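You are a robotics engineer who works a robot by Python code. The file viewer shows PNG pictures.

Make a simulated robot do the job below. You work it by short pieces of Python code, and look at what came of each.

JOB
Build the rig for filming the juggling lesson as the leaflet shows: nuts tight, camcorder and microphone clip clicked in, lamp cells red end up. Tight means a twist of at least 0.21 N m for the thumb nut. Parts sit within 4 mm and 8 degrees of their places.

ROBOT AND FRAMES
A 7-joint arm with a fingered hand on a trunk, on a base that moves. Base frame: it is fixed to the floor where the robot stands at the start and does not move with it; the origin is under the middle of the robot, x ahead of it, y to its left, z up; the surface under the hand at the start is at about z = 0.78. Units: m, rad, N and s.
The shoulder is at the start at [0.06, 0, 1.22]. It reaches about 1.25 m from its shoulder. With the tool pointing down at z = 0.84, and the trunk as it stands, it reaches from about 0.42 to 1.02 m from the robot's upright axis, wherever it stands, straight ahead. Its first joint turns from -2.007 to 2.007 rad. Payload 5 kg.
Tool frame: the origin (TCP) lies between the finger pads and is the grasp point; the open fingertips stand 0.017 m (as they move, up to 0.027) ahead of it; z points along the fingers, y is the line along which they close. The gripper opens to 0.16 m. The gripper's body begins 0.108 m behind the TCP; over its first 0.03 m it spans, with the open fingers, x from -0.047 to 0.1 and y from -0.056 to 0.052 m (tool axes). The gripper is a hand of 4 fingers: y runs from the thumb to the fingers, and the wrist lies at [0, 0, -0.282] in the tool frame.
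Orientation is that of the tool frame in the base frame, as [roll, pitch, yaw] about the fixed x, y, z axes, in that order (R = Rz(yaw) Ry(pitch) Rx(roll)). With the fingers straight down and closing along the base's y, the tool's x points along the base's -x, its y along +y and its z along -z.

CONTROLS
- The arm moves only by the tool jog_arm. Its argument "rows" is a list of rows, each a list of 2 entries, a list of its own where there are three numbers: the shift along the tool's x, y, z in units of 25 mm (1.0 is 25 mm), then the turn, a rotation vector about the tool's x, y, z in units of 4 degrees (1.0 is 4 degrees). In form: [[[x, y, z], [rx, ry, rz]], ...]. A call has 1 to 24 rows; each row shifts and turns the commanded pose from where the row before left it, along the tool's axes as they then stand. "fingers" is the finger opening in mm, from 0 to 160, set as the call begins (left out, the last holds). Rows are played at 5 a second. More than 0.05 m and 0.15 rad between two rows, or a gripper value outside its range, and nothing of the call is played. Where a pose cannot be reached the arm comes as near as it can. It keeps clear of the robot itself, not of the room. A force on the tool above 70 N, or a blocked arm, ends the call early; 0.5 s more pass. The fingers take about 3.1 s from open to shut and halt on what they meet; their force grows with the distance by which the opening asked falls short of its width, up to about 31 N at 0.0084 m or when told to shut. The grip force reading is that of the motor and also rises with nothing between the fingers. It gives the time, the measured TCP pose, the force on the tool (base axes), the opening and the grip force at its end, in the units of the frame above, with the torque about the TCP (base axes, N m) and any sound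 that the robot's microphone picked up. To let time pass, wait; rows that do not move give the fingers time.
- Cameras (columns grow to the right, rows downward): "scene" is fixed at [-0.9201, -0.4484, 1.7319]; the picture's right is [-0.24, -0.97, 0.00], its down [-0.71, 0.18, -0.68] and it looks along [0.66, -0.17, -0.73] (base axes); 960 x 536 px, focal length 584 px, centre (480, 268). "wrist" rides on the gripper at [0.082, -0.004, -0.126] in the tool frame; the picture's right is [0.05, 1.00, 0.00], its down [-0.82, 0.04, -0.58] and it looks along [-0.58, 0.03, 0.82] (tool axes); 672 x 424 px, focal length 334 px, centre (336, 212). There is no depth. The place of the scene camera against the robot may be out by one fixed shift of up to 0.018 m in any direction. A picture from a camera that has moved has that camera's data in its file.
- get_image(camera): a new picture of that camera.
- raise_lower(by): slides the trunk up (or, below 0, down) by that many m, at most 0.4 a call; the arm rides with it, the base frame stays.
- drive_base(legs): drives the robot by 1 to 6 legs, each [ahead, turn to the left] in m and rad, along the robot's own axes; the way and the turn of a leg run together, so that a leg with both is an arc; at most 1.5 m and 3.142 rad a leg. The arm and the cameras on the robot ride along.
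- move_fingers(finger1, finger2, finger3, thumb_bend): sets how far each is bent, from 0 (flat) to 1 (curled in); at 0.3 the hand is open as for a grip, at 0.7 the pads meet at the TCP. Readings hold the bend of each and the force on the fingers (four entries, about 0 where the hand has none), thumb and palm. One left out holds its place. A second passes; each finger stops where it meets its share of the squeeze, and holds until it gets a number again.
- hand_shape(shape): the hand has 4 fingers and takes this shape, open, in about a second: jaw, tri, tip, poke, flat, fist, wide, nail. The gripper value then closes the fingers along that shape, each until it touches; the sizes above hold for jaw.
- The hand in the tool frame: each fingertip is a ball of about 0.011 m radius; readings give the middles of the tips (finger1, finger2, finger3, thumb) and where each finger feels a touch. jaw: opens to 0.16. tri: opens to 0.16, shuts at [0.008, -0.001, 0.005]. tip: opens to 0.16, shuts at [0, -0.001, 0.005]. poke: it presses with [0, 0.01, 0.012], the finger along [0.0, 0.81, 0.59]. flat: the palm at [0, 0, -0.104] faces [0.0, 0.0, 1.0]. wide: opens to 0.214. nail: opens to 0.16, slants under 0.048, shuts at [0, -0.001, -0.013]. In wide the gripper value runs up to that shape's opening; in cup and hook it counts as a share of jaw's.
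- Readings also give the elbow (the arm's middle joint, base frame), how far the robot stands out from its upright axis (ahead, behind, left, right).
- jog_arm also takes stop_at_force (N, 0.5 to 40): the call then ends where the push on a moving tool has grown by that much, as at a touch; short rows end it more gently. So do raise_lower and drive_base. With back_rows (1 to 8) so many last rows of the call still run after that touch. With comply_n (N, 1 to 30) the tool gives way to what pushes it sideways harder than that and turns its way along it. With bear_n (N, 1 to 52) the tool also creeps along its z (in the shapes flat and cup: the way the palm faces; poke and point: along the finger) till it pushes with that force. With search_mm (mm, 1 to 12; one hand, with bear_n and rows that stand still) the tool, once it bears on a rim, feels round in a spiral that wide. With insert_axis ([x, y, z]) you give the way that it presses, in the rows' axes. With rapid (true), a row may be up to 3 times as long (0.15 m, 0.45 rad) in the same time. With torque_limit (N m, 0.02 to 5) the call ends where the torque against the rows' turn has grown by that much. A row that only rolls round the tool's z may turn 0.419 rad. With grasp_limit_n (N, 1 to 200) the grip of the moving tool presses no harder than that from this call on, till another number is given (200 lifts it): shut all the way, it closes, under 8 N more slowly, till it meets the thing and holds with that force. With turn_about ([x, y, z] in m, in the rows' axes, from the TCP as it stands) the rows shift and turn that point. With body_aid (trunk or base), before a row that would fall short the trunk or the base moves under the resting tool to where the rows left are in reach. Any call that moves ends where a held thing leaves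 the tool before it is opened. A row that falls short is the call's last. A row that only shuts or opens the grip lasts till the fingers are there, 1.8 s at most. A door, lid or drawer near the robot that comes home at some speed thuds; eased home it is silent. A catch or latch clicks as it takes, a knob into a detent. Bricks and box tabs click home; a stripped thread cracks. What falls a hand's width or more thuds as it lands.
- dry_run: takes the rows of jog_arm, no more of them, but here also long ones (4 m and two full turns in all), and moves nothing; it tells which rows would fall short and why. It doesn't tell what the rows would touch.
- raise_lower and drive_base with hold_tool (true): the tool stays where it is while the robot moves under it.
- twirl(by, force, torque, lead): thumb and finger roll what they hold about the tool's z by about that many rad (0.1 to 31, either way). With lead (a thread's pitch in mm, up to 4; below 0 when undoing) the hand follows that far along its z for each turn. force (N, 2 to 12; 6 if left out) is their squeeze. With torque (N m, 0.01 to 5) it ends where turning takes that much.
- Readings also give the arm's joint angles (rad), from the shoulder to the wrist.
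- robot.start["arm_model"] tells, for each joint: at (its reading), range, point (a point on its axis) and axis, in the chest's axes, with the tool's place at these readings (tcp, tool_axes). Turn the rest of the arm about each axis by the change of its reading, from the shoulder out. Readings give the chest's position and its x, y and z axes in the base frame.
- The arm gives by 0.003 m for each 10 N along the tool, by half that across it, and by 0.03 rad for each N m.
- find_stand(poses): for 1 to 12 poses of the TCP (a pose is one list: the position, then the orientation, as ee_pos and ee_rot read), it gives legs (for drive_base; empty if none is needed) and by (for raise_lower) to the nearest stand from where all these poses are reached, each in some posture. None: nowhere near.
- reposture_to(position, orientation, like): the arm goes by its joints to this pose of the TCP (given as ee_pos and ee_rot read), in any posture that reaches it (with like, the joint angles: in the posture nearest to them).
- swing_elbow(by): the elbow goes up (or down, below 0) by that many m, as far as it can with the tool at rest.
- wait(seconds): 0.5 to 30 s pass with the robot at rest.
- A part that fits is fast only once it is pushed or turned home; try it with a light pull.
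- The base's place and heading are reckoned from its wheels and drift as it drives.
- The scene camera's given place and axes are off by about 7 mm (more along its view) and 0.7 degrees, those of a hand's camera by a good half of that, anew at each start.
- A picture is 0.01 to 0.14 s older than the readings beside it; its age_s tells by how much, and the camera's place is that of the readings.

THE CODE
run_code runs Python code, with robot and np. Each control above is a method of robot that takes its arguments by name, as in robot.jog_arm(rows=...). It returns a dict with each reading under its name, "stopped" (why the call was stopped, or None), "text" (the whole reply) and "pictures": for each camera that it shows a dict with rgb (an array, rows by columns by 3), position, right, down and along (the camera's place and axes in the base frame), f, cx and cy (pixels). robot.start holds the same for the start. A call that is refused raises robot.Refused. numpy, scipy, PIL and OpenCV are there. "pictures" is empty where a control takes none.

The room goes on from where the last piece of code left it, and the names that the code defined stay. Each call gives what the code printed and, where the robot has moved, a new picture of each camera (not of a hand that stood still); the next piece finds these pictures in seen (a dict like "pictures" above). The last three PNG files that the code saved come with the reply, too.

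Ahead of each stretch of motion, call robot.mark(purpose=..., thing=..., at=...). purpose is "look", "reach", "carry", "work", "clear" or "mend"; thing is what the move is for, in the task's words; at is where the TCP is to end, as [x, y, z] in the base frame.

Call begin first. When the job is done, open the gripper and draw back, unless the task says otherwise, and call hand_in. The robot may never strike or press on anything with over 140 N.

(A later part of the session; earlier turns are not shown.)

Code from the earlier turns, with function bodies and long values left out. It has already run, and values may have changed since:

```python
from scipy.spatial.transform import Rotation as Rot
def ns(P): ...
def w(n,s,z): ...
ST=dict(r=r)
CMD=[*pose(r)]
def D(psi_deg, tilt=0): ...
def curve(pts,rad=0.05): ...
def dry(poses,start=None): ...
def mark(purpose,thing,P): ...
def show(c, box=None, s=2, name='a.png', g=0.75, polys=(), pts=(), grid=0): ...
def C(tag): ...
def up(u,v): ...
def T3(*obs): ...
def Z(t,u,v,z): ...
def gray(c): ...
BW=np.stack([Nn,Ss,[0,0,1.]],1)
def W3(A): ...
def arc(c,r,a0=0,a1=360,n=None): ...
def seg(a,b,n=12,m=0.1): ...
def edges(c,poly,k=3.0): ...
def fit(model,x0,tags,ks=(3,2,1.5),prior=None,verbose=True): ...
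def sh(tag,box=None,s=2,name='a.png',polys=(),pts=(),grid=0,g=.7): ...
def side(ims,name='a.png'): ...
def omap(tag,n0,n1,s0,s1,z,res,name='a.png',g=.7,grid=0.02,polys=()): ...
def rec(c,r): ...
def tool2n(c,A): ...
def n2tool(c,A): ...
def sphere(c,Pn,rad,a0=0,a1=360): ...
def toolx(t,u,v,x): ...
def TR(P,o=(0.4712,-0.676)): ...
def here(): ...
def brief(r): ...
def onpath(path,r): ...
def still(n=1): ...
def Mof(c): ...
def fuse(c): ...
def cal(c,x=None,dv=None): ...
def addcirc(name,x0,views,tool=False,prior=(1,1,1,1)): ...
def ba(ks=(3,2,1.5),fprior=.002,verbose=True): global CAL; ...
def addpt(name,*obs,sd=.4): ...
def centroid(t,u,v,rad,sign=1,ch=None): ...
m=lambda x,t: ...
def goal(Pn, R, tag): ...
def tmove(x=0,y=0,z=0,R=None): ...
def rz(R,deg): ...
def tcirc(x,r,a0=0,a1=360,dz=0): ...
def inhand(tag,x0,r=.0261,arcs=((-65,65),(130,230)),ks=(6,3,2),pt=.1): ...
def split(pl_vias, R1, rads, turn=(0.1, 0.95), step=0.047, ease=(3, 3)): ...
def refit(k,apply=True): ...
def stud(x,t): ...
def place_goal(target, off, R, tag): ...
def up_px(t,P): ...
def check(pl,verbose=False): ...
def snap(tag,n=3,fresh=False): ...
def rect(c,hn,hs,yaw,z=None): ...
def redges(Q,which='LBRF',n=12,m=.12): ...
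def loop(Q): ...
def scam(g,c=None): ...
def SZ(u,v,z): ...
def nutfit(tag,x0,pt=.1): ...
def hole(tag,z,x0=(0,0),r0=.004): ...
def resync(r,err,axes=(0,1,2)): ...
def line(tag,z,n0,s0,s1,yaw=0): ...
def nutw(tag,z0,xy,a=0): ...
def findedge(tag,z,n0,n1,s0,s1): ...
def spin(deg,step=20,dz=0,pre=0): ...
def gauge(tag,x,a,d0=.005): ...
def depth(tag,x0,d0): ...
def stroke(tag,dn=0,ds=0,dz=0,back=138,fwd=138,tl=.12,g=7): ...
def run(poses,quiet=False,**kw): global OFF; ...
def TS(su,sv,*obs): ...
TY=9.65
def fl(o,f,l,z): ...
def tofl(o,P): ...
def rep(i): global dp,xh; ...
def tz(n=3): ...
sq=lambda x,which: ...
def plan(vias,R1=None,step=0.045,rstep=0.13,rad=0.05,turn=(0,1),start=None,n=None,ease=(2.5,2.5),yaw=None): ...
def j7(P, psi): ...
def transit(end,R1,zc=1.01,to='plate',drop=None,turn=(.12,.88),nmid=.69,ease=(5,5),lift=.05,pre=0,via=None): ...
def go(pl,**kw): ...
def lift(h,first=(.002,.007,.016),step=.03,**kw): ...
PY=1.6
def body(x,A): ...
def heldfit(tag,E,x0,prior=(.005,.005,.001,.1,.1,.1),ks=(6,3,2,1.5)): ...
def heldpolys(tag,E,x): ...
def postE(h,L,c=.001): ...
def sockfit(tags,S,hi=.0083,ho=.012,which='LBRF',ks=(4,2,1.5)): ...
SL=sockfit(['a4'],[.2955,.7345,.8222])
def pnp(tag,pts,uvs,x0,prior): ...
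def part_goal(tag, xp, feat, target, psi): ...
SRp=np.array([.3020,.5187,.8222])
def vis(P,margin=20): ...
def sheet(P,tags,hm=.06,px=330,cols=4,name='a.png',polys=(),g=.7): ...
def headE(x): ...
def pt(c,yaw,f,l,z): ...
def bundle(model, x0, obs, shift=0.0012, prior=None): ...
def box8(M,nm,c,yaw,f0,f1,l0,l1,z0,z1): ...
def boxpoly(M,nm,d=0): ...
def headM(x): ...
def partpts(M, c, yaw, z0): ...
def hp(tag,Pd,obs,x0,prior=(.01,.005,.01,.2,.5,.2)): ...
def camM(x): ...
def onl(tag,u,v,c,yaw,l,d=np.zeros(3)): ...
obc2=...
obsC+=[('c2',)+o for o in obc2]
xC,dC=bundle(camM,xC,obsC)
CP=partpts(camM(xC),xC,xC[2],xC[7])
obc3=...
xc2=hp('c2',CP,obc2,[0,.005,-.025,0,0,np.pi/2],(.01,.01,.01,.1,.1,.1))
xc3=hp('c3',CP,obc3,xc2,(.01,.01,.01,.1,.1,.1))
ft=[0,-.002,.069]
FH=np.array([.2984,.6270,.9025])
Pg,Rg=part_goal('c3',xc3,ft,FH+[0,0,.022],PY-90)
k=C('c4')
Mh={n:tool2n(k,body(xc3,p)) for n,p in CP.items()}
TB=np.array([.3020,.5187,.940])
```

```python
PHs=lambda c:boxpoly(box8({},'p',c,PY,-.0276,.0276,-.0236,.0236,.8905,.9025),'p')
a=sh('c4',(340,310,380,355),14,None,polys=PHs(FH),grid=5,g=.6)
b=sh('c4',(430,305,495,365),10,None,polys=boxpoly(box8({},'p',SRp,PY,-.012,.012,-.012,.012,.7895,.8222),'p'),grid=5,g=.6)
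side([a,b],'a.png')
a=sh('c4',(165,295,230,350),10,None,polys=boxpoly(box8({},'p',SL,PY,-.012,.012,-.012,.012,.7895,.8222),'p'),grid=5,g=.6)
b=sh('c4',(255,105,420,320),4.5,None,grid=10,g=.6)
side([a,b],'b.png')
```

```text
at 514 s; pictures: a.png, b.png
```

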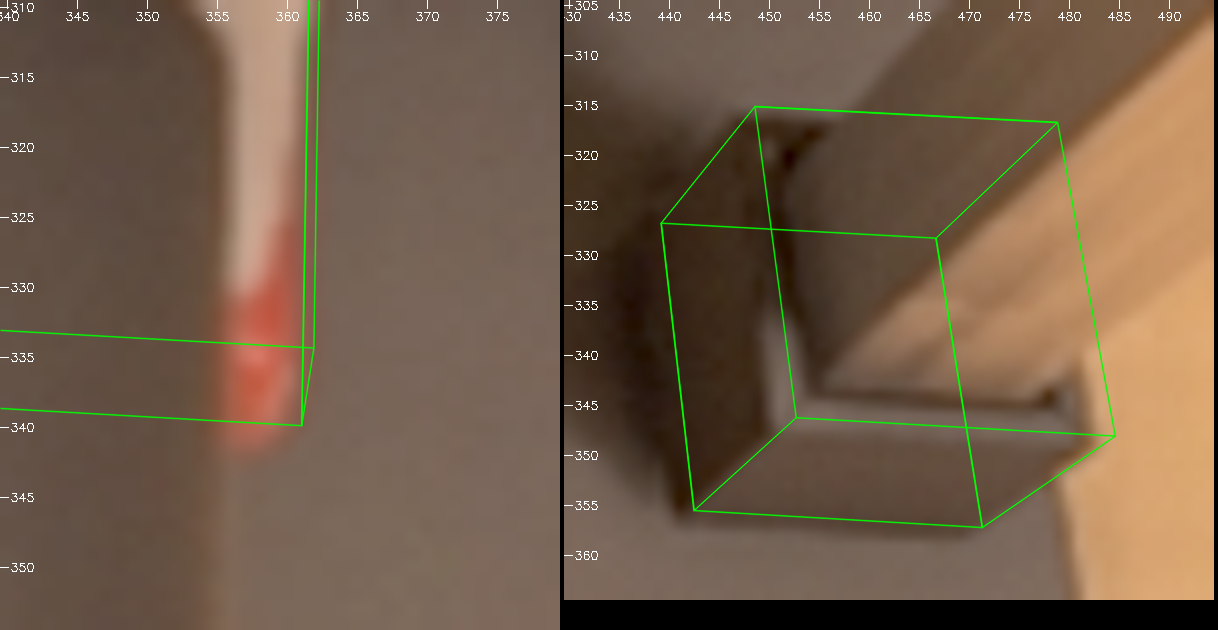

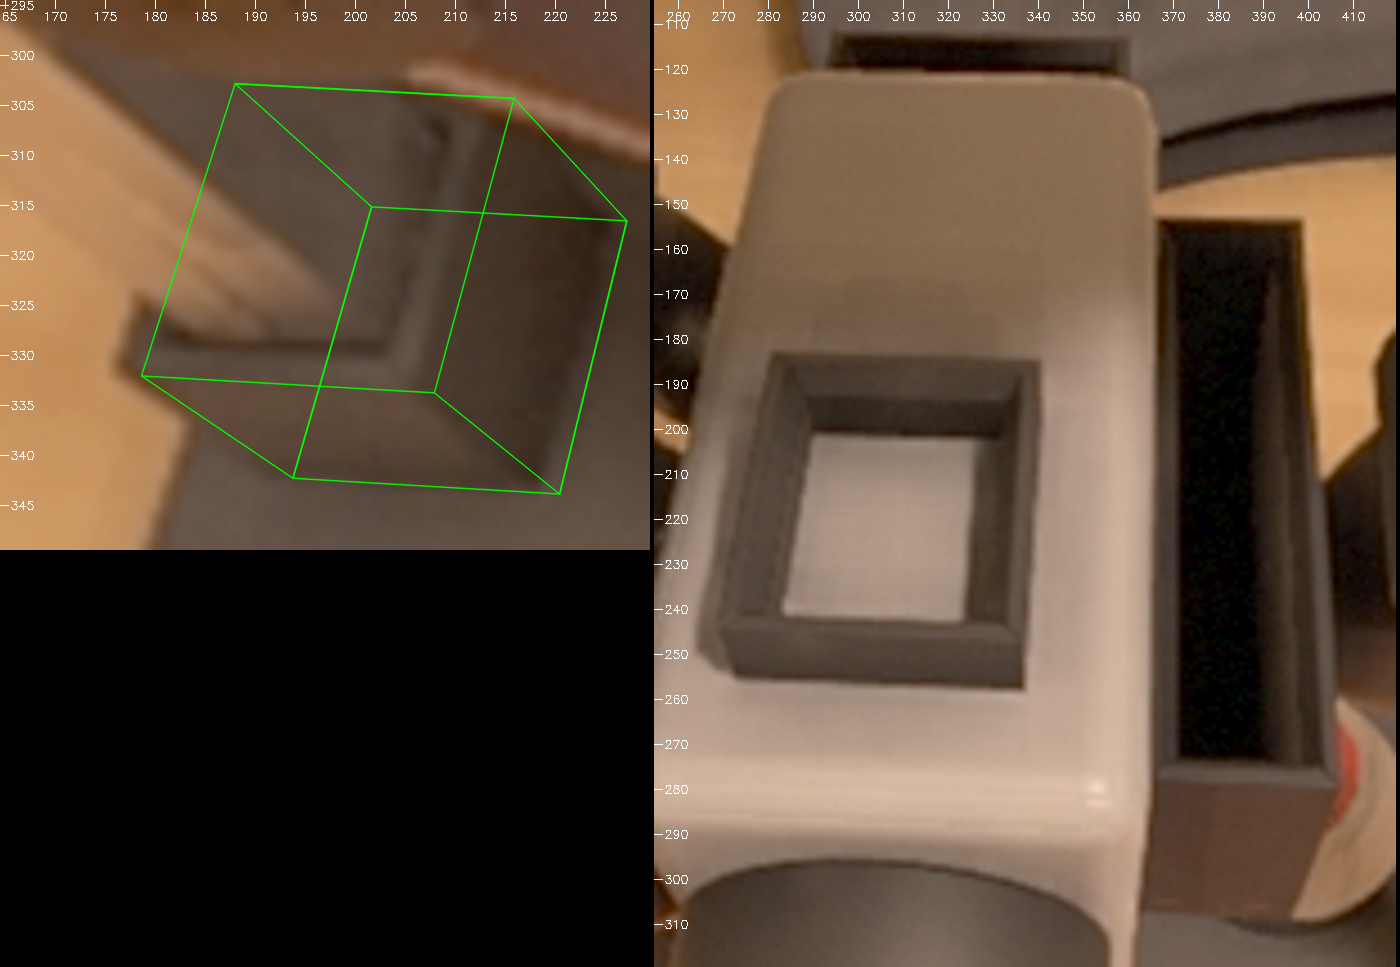

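```python
obc4=[('sBL1',280.7,182.7),('sBR1',340.7,184.7),('sFL1',268.7,243.7),('sFR1',337.5,246.5),('sFL0',272,255.3),('sFR0',337.3,258),('bBL1',293.7,111.7),('bBR1',360.3,113),('cBR1',398.7,153.3),('cFR1',407,278.7),('cFR0',396.3,309)]
xc4=hp('c4',CP,obc4,xc3,(.01,.01,.01,.1,.1,.1))
k=C('c4'); print(tool2n(k,body(xc4,ft)))
Pg,Rg=part_goal('c4',xc4,ft,[.2970,.6280,.9025],PY-90)
print(ns(Pg)-ns(CMD[0]),Rot.from_matrix(CMD[1].T@Rg).as_rotvec())
mark('carry','camcorder',Pg)
r=run([(Pg+[0,0,d],Rg) for d in (.017,.013,.010,.007,.004,.002,0,-.002)],stop_at_force=6)
snap('c5'); k=C('c5'); print(tool2n(k,body(xc4,ft)))
```

```text
pnp [ 0.      0.0086 -0.027   0.0226 -0.021   1.5666] [ 0.5 -0.1 -0.4  0.1  0.6 -0.1  0.2 -0.  -0.3  0.3 -0.4  0.4 -0.4  0.1  0.3  0.1  0.4 -0.7 -0.2 -1.1 -0.3  1. ]
[0.301  0.6269 0.9225]
[-0.0042  0.0011 -0.0199] [ 0.0001 -0.0043  0.0039]
t515.9 nsz [0.3007 0.6209 0.9452] psi 1.1 err [ 3.4  1.  -5.6] rot [ 2. -0.  5.] F [ 0.   0.  -0.7] T [-0.02  0.03  0.02] gap 0.0533 grip 31.0 ff [9.5, 9.6, 9.6, 0.0, 28.5, 0.0]
   > touch: [[0.0298, 0.029, 0.0058], [-0.0005, 0.0284, 0.0063], [-0.0297, 0.0276, 0.0062], [-0.0003, -0.0308, 0.0039]]
[0.2979 0.628  0.9037]
at 516 s; pictures: scene, wrist
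```

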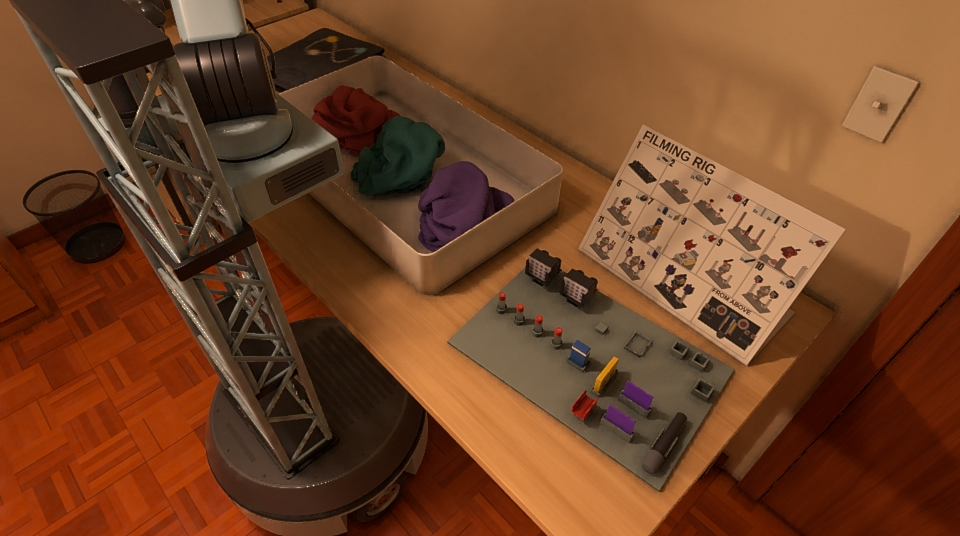

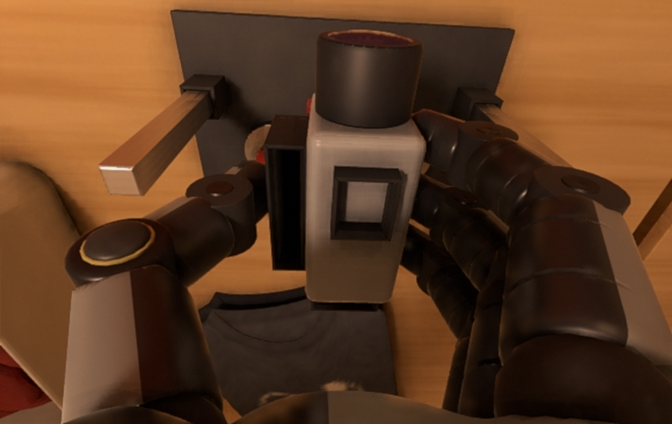

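```python
P0=CMD[0].copy(); R=CMD[1]
mark('work','camcorder',P0+[0,0,-.002])
r=run([(P0+[0,0,-d],R) for d in (.0015,.003,.0045,.006,.0075)],stop_at_force=20)
snap('c6'); k=C('c6'); print(tool2n(k,body(xc4,ft)))
```

```text
t517.1 nsz [0.2991 0.621  0.9433] psi 1.1 err [ 1.7  1.1 -0. ] rot [-5. -1.  6.] F [ 1.1 -0.  11.8] T [0.02 0.07 0.02] gap 0.0534 grip 30.6 ff [10.6, 10.2, 9.9, 0.1, 31.2, 0.0]
   > touch: [[0.0304, 0.0277, 0.0052], [-0.0006, 0.0282, 0.0051], [-0.0307, 0.028, 0.0053], [0.0, -0.0306, 0.0034]]
   > heard: snap
[0.298  0.629  0.9023]
at 517 s; pictures: scene, wrist
```

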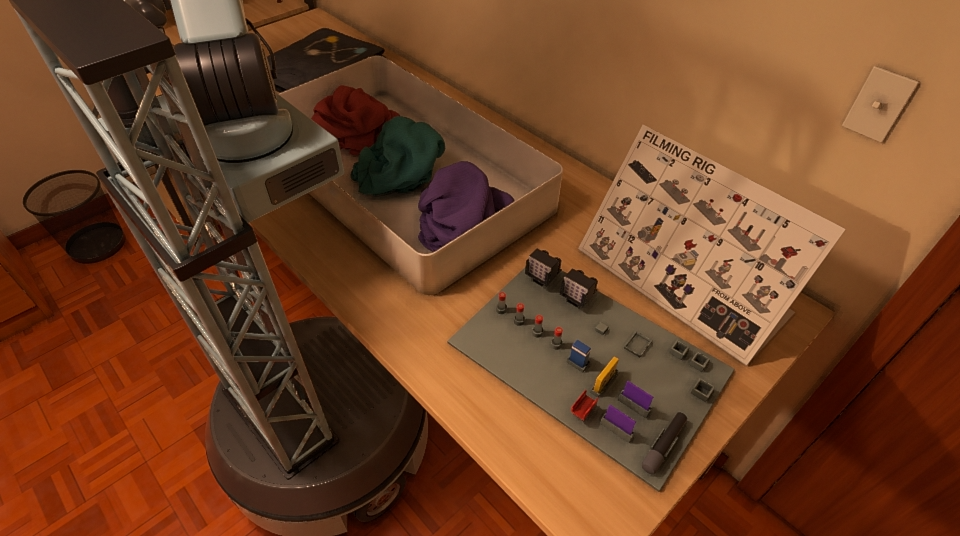

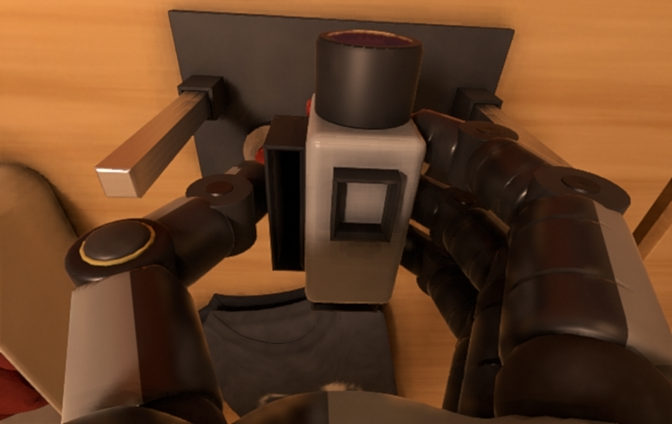

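```python
P1=CMD[0].copy()
r=run([(P1+[0,0,d],R) for d in (.004,.008,.0105)])
snap('c7'); k=C('c7'); print(tool2n(k,body(xc4,ft)))
side([sh(t,(340,290,385,340),12,None,grid=5,g=.6) for t in ('c6','c7')])
```

```text
t518.3 nsz [0.2995 0.6209 0.9471] psi 1.1 err [ 2.1  1.  -6.7] rot [ 3. -2.  5.] F [ 0.3 -1.2 -3.3] T [-0.03  0.01  0.  ] gap 0.0534 grip 30.9 ff [10.2, 10.1, 9.7, 0.1, 30.0, 0.0]
   > touch: [[0.0303, 0.0288, 0.0051], [-0.0009, 0.0279, 0.0068], [-0.0302, 0.028, 0.006], [0.0005, -0.0316, 0.0041]]
[0.2975 0.6291 0.906 ]
at 518 s; pictures: scene, wrist, a.png
```

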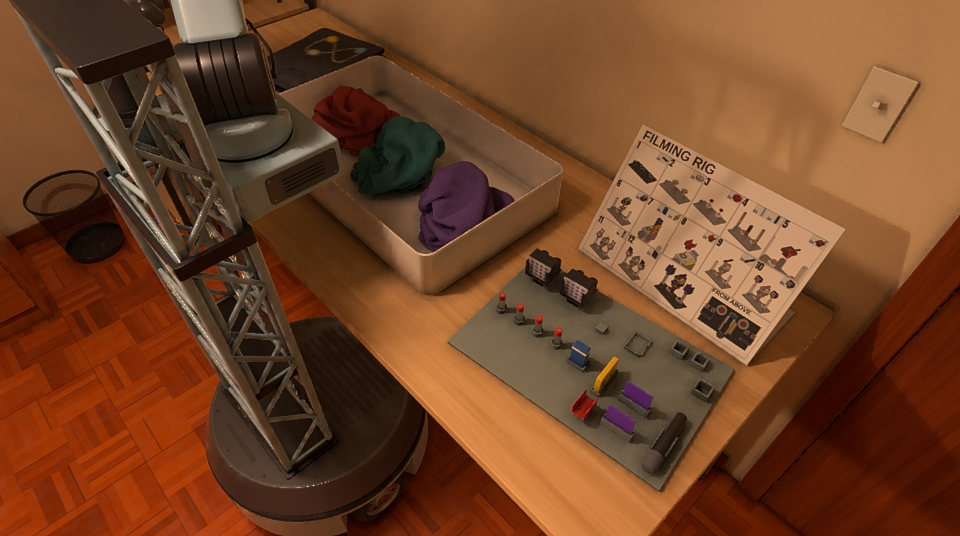

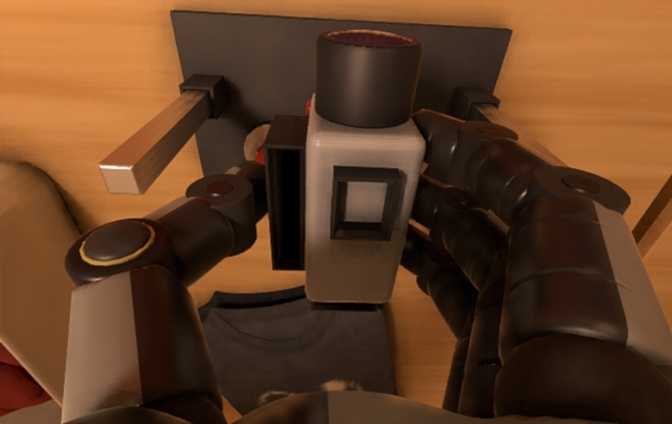

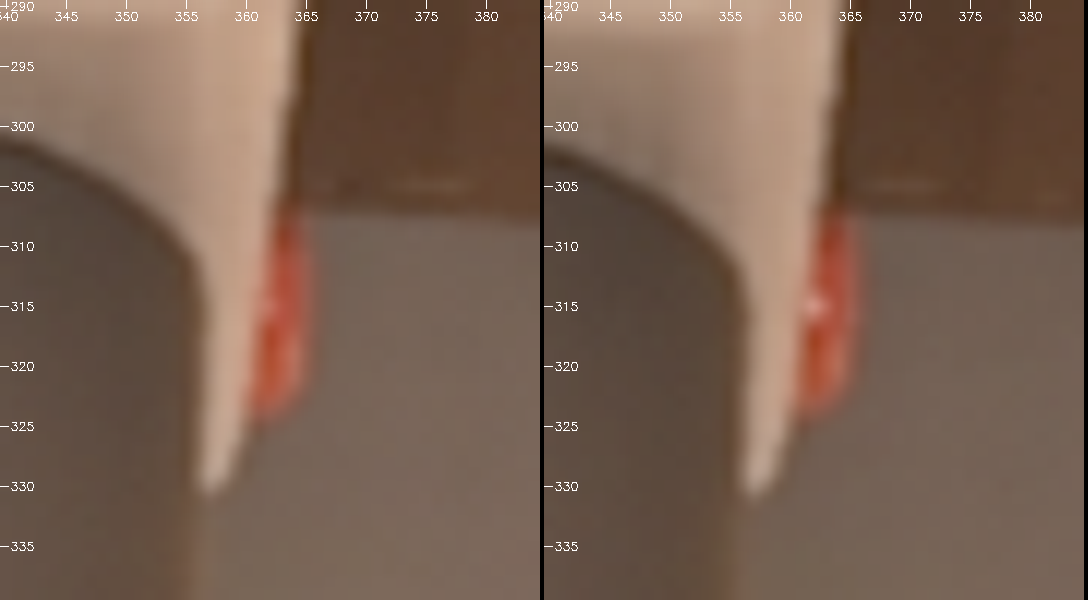

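```python
r=run([(P1+[0,0,d],R) for d in (.0075,.005)])
mark('clear','camcorder',CMD[0]+[0,0,.06])
r=run(still(2),fingers=78)
snap('c8')
tg=[v[0] for v in vis([.53,-.685,.82],30)]; print(tg)
sheet([.53,-.70,.82],['t0','t1','t2','t5','t10','h0','h1','h3','k0','b0','m7','n0'],hm=.075,px=400,name='a.png')
```

```text
t519.1 nsz [0.299  0.6211 0.9448] psi 1.1 err [ 1.7  1.3 -3.5] rot [ 1. -1.  6.] F [-0.6 -0.1  2.2] T [0.02 0.02 0.01] gap 0.0534 grip 31.8 ff [10.3, 10.1, 9.7, 0.1, 30.5, 0.0]
   > touch: [[0.0299, 0.0278, 0.0051], [0.0004, 0.0275, 0.0065], [-0.0296, 0.028, 0.0063], [0.0001, -0.031, 0.0034]]
t521.5 nsz [0.2992 0.6211 0.9442] psi 1.1 err [ 1.9  1.3 -4.1] rot [ 1. -1.  6.] F [-0.3  0.3 -0.2] T [-0.   -0.04  0.04] gap 0.0768 grip 0.1 ff [0.1, 0.0, 0.0, 0.0, 0.0, 0.0]
   > mean force: [-0.11, -0.02, -0.17]
['t1', 't2', 't3', 't4', 'p0', 't5', 't6', 't7', 't8', 't9', 't10', 't11', 'm7', 'm10', 'a0', 'a1', 'a2', 'a3', 'b0', 'b1', 'b2', 'k0', 'k1', 'k2', 'h0', 'h1', 'h2', 'h3']
at 522 s; pictures: scene, wrist, a.png
```

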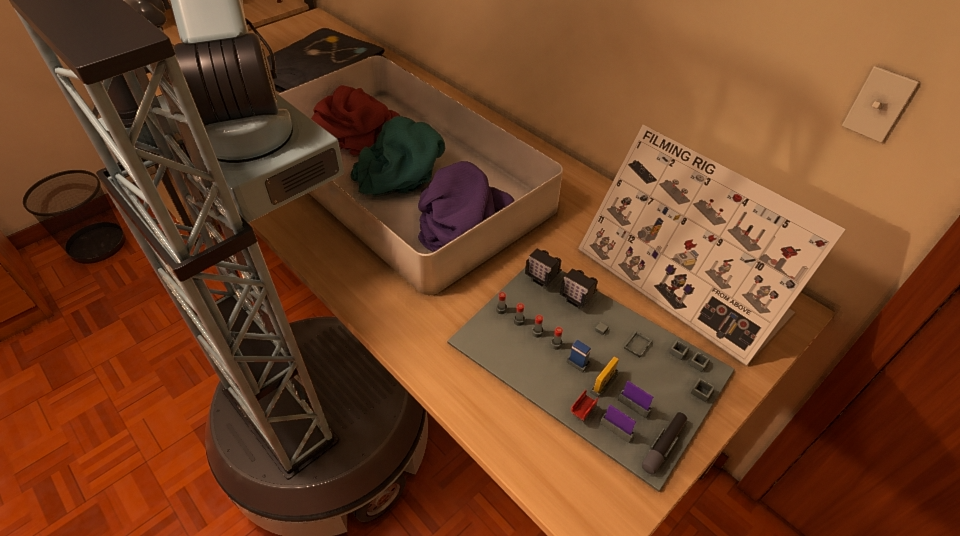

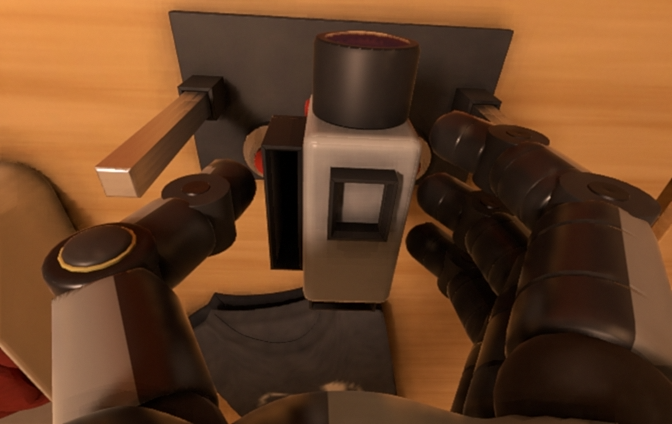

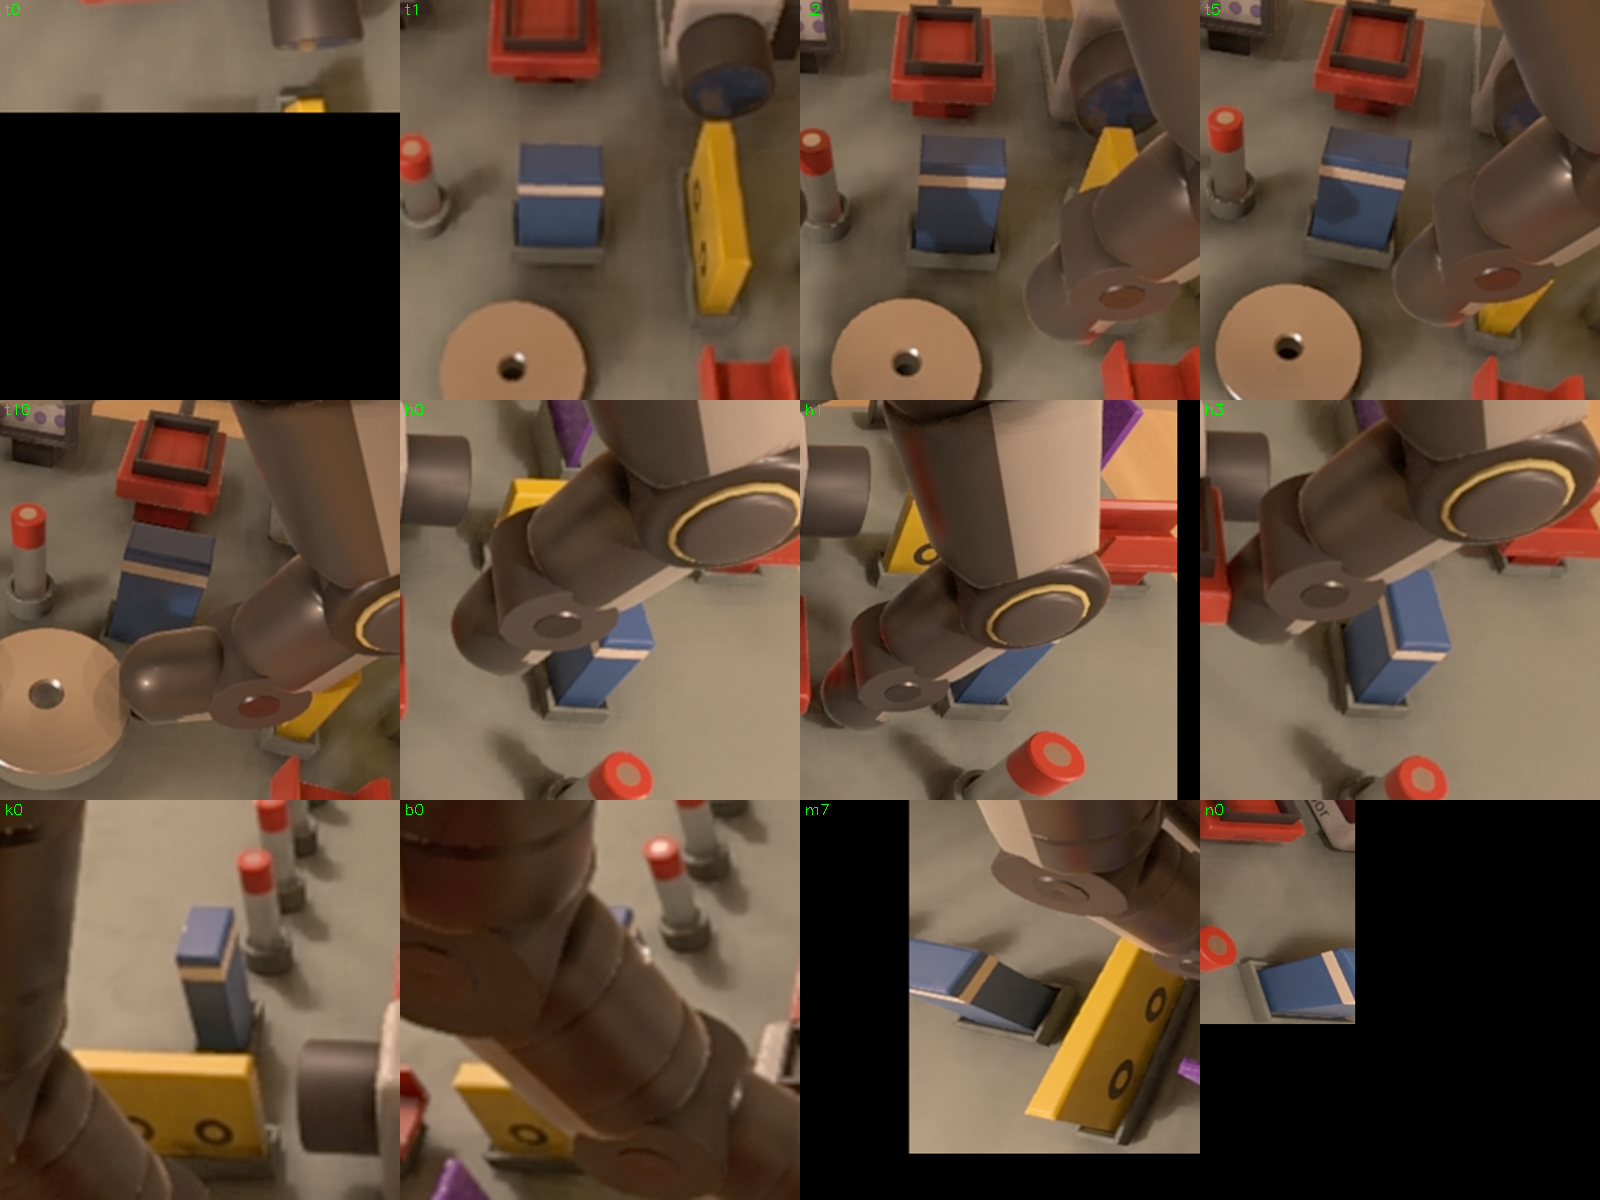

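```python
r=run(plan([CMD[0]+W3([.03,0,.075]) if False else CMD[0]+[0,0,.075]],step=.03,ease=(2,1.5)))
snap('c9')
r=robot.hand_shape(shape='tip'); ST['r']=r
PBt=np.array([.5296,-.6838,.841])
end=w(PBt[0],PBt[1],.885)-W3(ST['err']); R1=D(TY)
mark('reach','battery',end)
r=go(transit(end,R1,zc=1.035,to='tray',drop=.06,lift=0,nmid=.62),fingers=38)
snap('e0')
sh('e0',(PBt,(170,100)),4,'a.png',polys=[loop(rect(PBt,.008,.015,TY))],grid=10)
```

```text
t522.7 nsz [0.3005 0.6195 1.0182] psi 1.1 err [ 3.2 -0.4 -5.1] rot [-1. -1.  6.] F [0.1 0.3 0.4] T [ 0.02 -0.01 -0.02] gap 0.0769 grip 0.0 ff [0.1, 0.1, 0.1, 0.0, 0.0, 0.1]
yaw 8, j7 13 -> -164
t529.9 nsz [ 0.5229 -0.6842  0.8842] psi 9.3 err [-3.5 -0.7 -5.9] rot [4. 0. 6.] F [-0.2  0.2  0.2] T [-0.03 -0.01 -0.02] gap 0.0379 grip 0.0 ff [0.0, 0.1, 0.0, 0.0, 0.0, 0.0]
   joints [1.307, 0.796, 0.175, 1.826, -0.248, 0.538, -2.656]
at 530 s; pictures: scene, wrist, a.png
```

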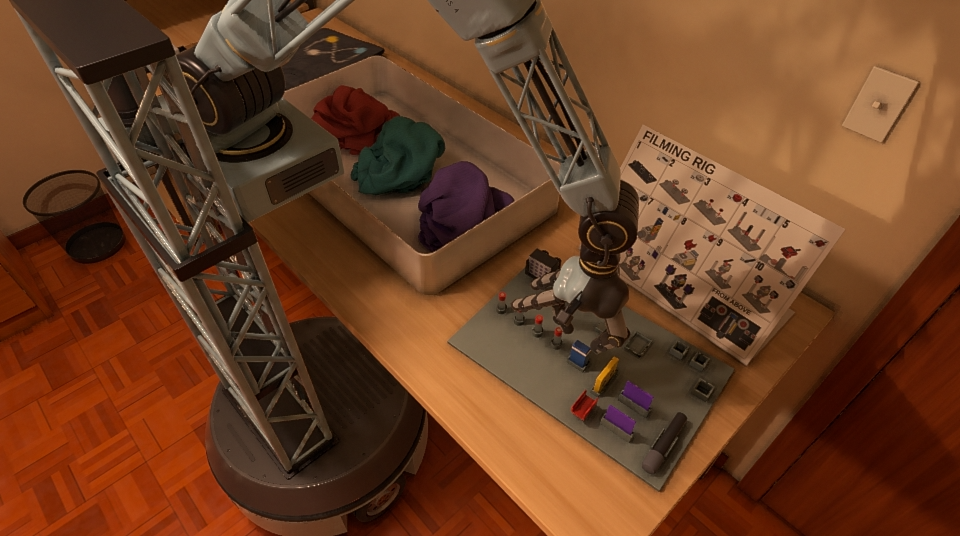

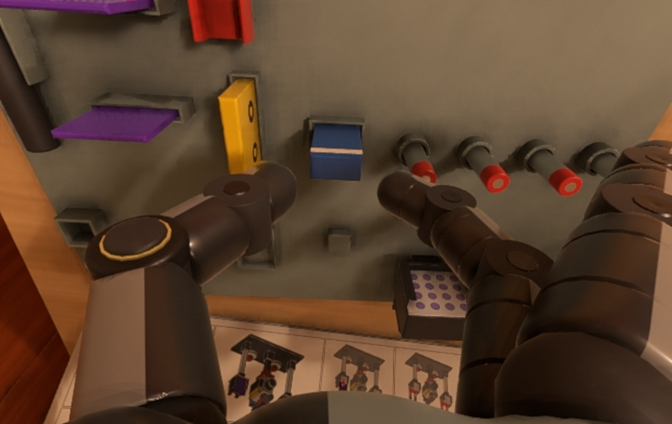

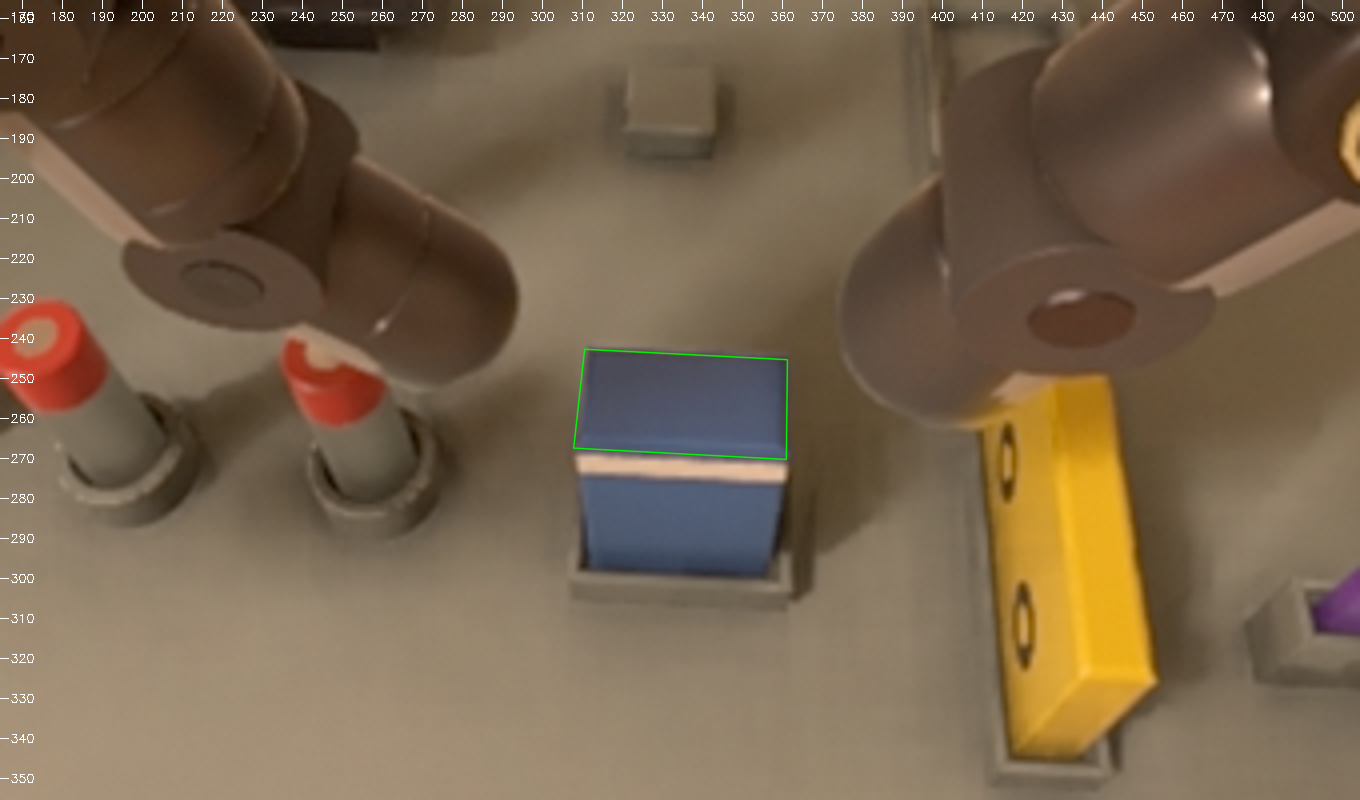

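```python
side([sh('e0',(295,230,375,315),8,None,grid=5),sh('t2',(np.array([.53,-.684,.82]),(40,48)),7.5,None,grid=10)],'a.png')
side([sh('e0',(395,235,470,360),7,None,grid=10),sh('t1',(np.array([.537,-.742,.815]),(25,58)),7.5,None,grid=10),sh('k1',(np.array([.537,-.742,.815]),(50,50)),6,None,grid=10)],'b.png')
sh('c9',(260,150,430,360),4.5,'c.png',grid=10,g=.55)
```

```text
at 530 s; pictures: a.png, b.png, c.png
```

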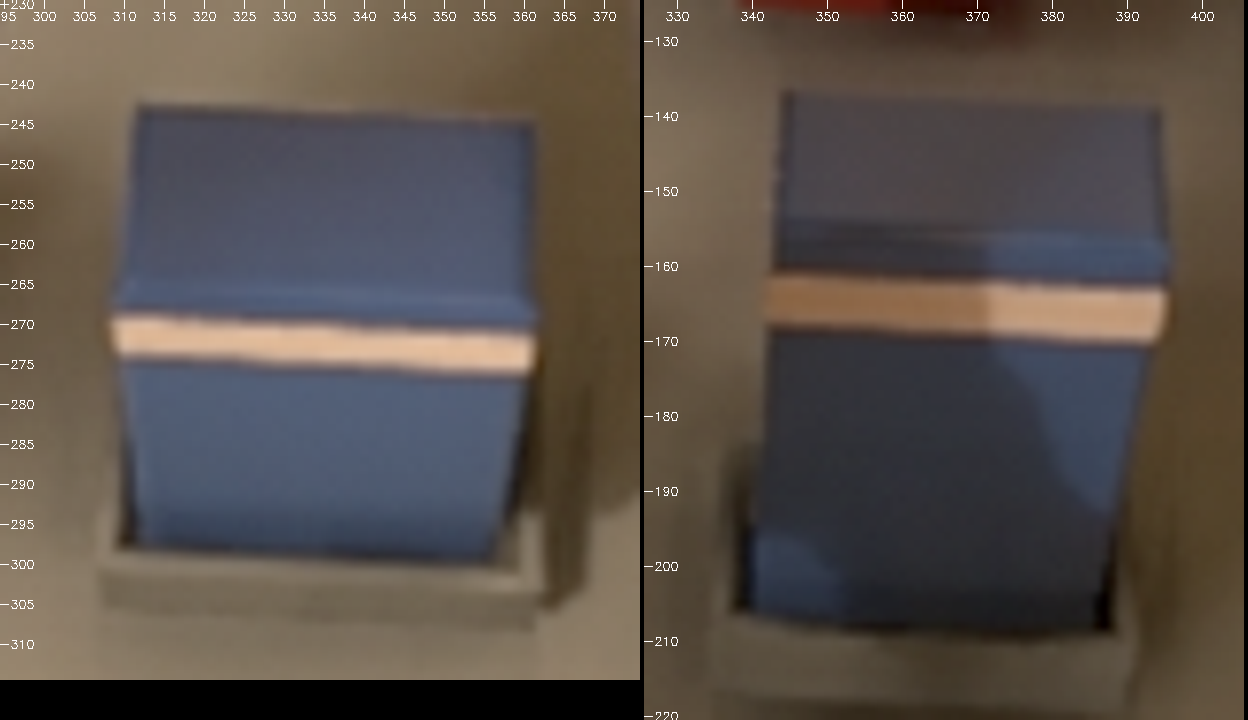

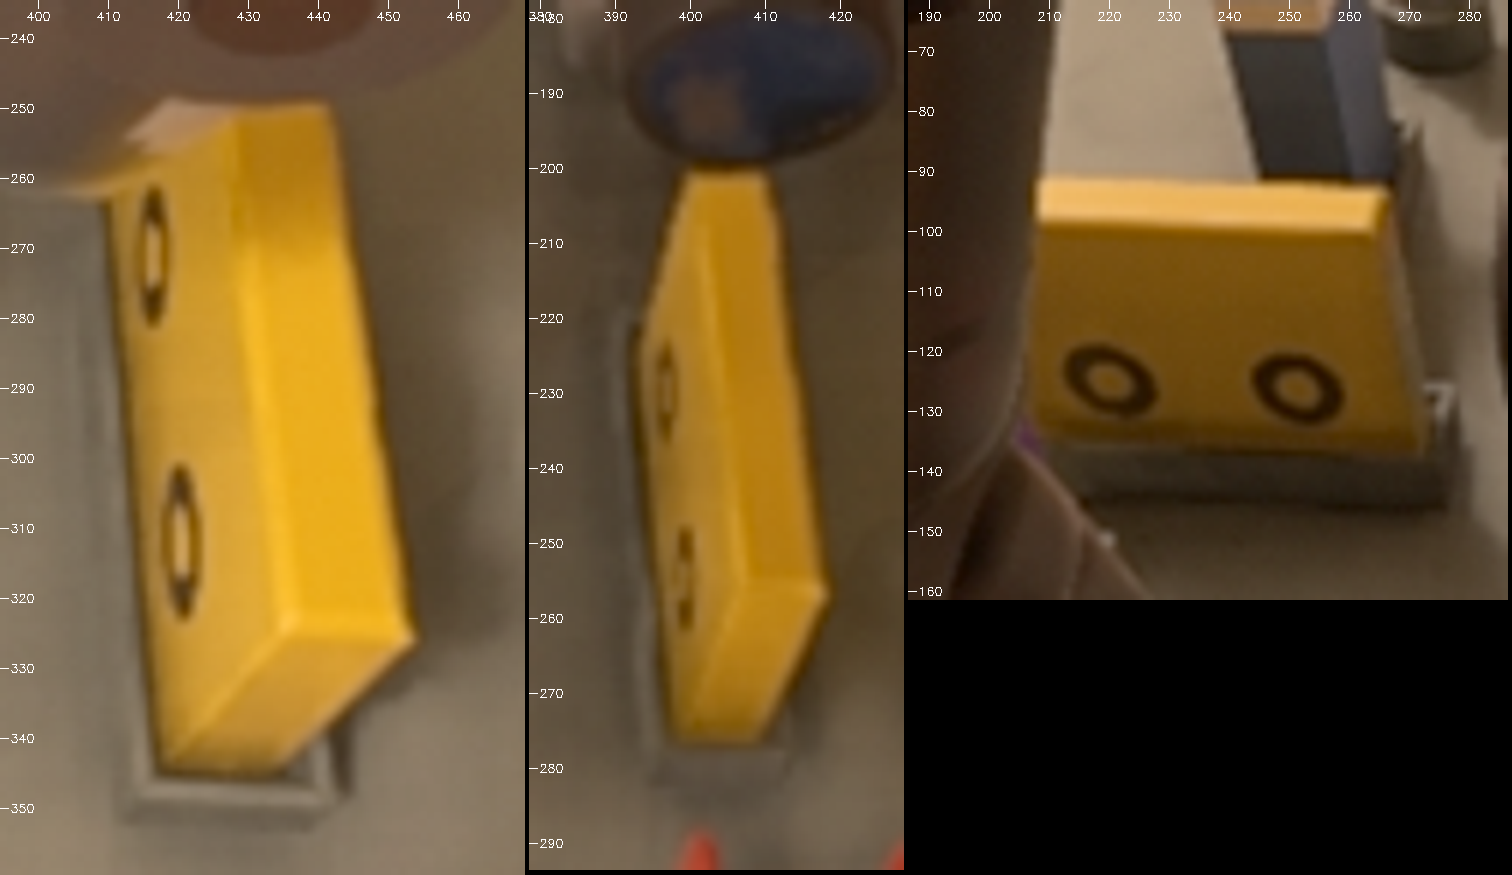

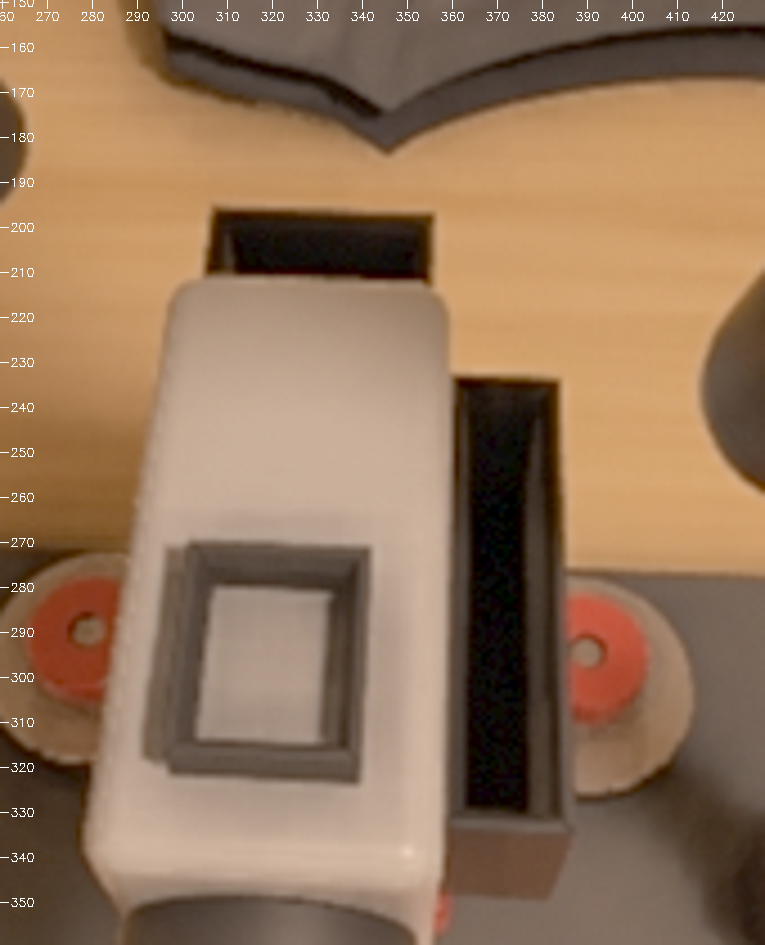

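```python
def batM(x):
    M=box8({},'t',x,x[2],-x[3],x[3],-x[4],x[4],.7868,x[5]); return box8(M,'w',x,x[2],-x[3]-.0002,x[3]+.0002,-x[4]-.0002,x[4]+.0002,x[5]-x[7],x[5]-x[6])
obsB=[('e0','tBL1',311.3,242.3),('e0','tBR1',361.5,244.5),('e0','tFL1',309,266.3),('e0','tFR1',361.7,268.7),('e0','wFL1',308.3,268.7),('e0','wFR1',361.7,271.3),('e0','wFL0',309,273.7),('e0','wFR0',361,276.3),
('t2','tBL1',343.7,136.3),('t2','tBR1',394.7,138.5),('t2','tFL1',342.8,154.8),('t2','tFR1',395.7,157.5),('t2','wFL1',342,160.7),('t2','wFR1',395.5,163),('t2','wFL0',341.7,167.7),('t2','wFR0',394.3,170.3)]
xB,dB=bundle(batM,[.53,-.684,TY,.008,.015,.841,.004,.009],obsB)
def casM(x): return box8({},'t',x,x[2],-x[3],x[3],-x[4],x[4],.7868,x[5])
obsS=[('e0','tFL1',434.5,325.5),('e0','tFR1',454,326),('t1','tFL1',407.3,256.5),('t1','tFR1',418.5,257),('t1','tBL1',399.7,200.3),('t1','tBR1',410.3,200.5),('k1','tFL1',208,91),('k1','tBL1',267,92.7),('k1','tFR1',207.8,98.3),('k1','tBR1',264.5,100.5)]
xS,dS=bundle(casM,[.537,-.742,TY,.03,.005,.837],obsS)
def rigM(x,Pd=None):
    Rm=D(x[3]-90)@Rot.from_rotvec([x[4],x[5],0]).as_matrix()
    return {n:x[:3]+(Rm@p)@BW for n,p in (Pd or CP).items()}
obsR=[('c9','sBL1',301.3,269.7),('c9','sBR1',342,271.3),('c9','sFL1',296.3,315.3),('c9','sFR1',340,317.5),('c9','sFL0',297,321.3),('c9','sFR0',339.5,323.5),('c9','bBL1',306.7,195.3),('c9','bBR1',356,197.3),('c9','cBR1',383.7,234),('c9','cFR1',387,333.3),('c9','cFR0',381.3,349.3)]
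xR,dR=bundle(rigM,[.30,.628,.9715,PY,0,0],obsR,shift=1e-4,prior=[1,1,.001,3,.02,.02])
for nm,u,v in [('c4',0,0)]: pass
cel=[Z('e0',173,240,.836),Z('e0',672-570,424-186,.836)]; print([tofl(xB,c) for c in cel])
M=batM(xB); sh('e0',(295,230,375,315),8,'a.png',polys=boxpoly(M,'t',dB['e0']))
```

```text
x [ 0.5297 -0.6839 10.0475  0.0076  0.0148  0.8426  0.0038  0.0099] 
sd [0.0031 0.0009 0.2944 0.0002 0.0004 0.0041 0.0003 0.0004] 
shifts {'e0': [-0.3, -0.3, 0.5], 't2': [0.3, 0.3, -0.5]} rms px 0.26
x [ 0.5338 -0.7407 10.792   0.0268  0.005   0.8332] 
sd [0.0008 0.0008 0.3854 0.0002 0.0001 0.0012] 
shifts {'e0': [-1.3, -2.9, 0.5], 'k1': [3.1, 4.7, -5.8], 't1': [-1.7, -1.8, 5.3]} rms px 1.65
x [0.2999 0.6275 0.9713 1.39   0.0067 0.0061] 
sd [0.0002 0.0001 0.0005 0.1387 0.0038 0.0049] 
shifts {'c9': [0.0, -0.0, -0.0]} rms px 0.46
[array([0.0077, 0.0996, 0.836 ]), array([0.0066, 0.1432, 0.836 ])]
at 530 s; pictures: a.png
```

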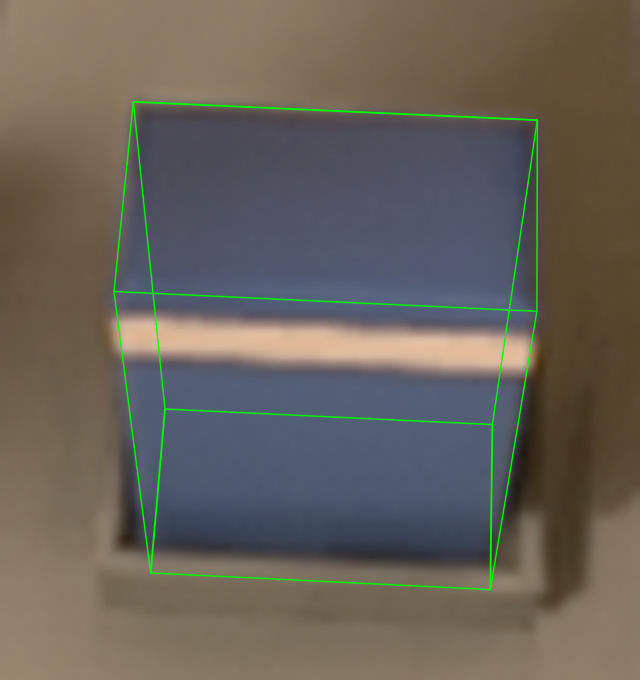

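```python
M=batM(xB)
side([sh(t,(np.array([.53,-.684,.822]),(h,h)),300/h,None,grid=10,polys=boxpoly(M,'t')) for t,h in (('h3',50),('k0',35))],'a.png')
obsS=[o for o in obsS if o[:2] not in (('k1','tFL1'),('k1','tFR1'))]
xS,dS=bundle(casM,[.537,-.742,TY,.03,.005,.837],obsS)
```

```text
x [ 0.5357 -0.7434 10.6284  0.0302  0.0051  0.8332] 
sd [0.0008 0.0008 0.4161 0.0003 0.0001 0.0012] 
shifts {'e0': [0.2, 0.2, 0.1], 'k1': [-0.5, -0.5, -0.3], 't1': [0.3, 0.3, 0.2]} rms px 0.19
at 530 s; pictures: a.png
```

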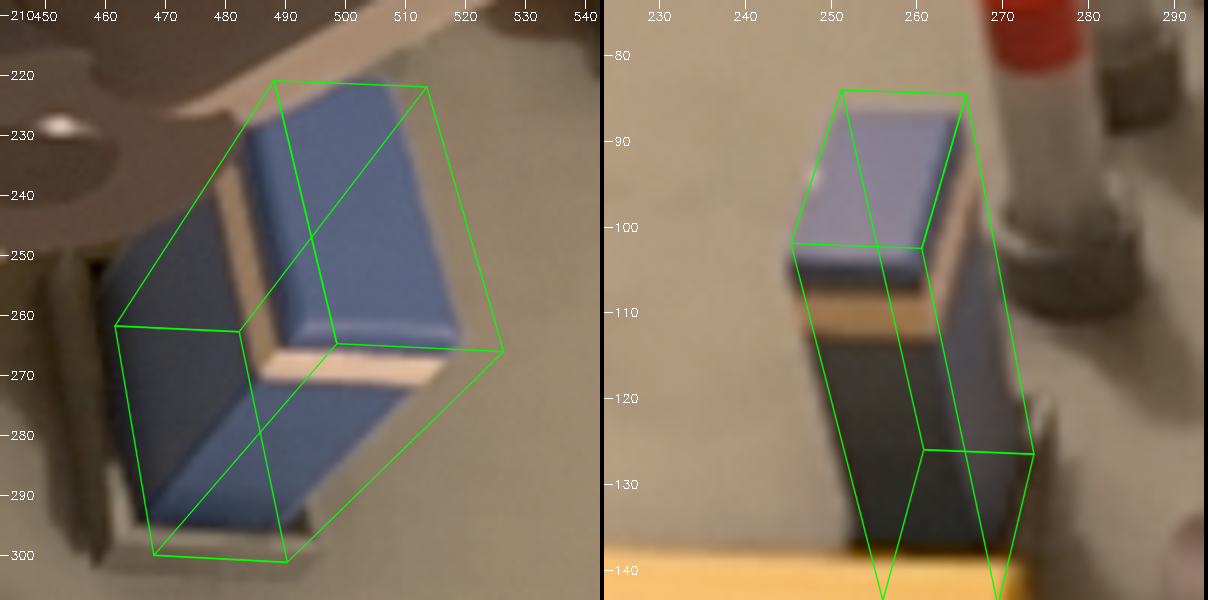

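```python
obsB+=[('h3','tBL1',492,262),('h3','tFL1',519.7,263),('h3','wBL1',488,265.3),('h3','wFL1',517.5,266.5),('h3','wBL0',485,270.5),('h3','wFL0',513,272),
('k0','tFL1',250.3,86.3),('k0','tBL1',265.3,86.8),('k0','tFR1',244.5,104),('k0','tBR1',260.5,104.5),('k0','wFR1',245.3,107.3),('k0','wBR1',261.3,108),('k0','wFR0',246.7,112.5),('k0','wBR0',262.3,113.3)]
xB,dB=bundle(batM,xB,obsB)
cel=[Z('e0',173,240,.836),Z('e0',672-570,424-186,.836)]; print([tofl(xB,c) for c in cel], tofl(xB,np.r_[xS[:2],xS[5]]))
print(ST['r']['fingertips'])
```

```text
x [ 0.5311 -0.6846 10.0845  0.0078  0.0149  0.8412  0.0038  0.0101] 
sd [0.0007 0.0007 0.2619 0.0001 0.0001 0.0009 0.0002 0.0002] 
shifts {'e0': [-0.7, 0.6, 0.1], 'h3': [1.9, -0.9, 0.4], 'k0': [-1.6, -0.8, -0.1], 't2': [0.4, 1.0, -0.4]} rms px 0.29
[array([0.0065, 0.1005, 0.836 ]), array([0.0053, 0.1441, 0.836 ])] [-0.0053 -0.0588  0.8332]
[[0.0298, 0.123, -0.0134], [0.0005, 0.0295, 0.0064], [-0.0304, 0.1258, -0.0147], [-0.0001, -0.0322, 0.0037]]
at 530 s; pictures: none, as the robot has not moved
```

```python
cB=xB[:2]+dB['e0'][:2]
Rg0=D(xB[2])@Rot.from_rotvec([-.04,0,0]).as_matrix()
Pg,Rg=place_goal(pt(cB,xB[2],0,0,.8338),[0,-.0005,.005],Rg0,'e0')
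mark('reach','battery',Pg)
r=run(plan([Pg+[0,0,.025],Pg+[0,0,.008]],Rg,step=.014,rad=.012,turn=(0,.5),ease=(2.5,1.2))+[(Pg+[0,0,.003],Rg),(Pg,Rg)])
snap('e1')
BP=partpts(batM(xB),xB,xB[2],xB[5])
M=batM(xB); sh('e1',(230,150,450,310),5,'a.png',polys=boxpoly(M,'t',dB['e0']),grid=10)
print(n2tool(C('e1'),np.r_[cB,xB[5]]))
```

```text
t531.7 nsz [ 0.5303 -0.6825  0.8417] psi 10.4 err [-2.5  0.  -3.2] rot [-2.  1.  1.] F [ 0.9  0.4 -0.4] T [-0.    0.01  0.01] gap 0.0379 grip 0.1 ff [0.0, 0.0, 0.0, 0.0, 0.0, 0.1]
[ 0.0005 -0.0013  0.0002]
at 532 s; pictures: scene, wrist, a.png
```

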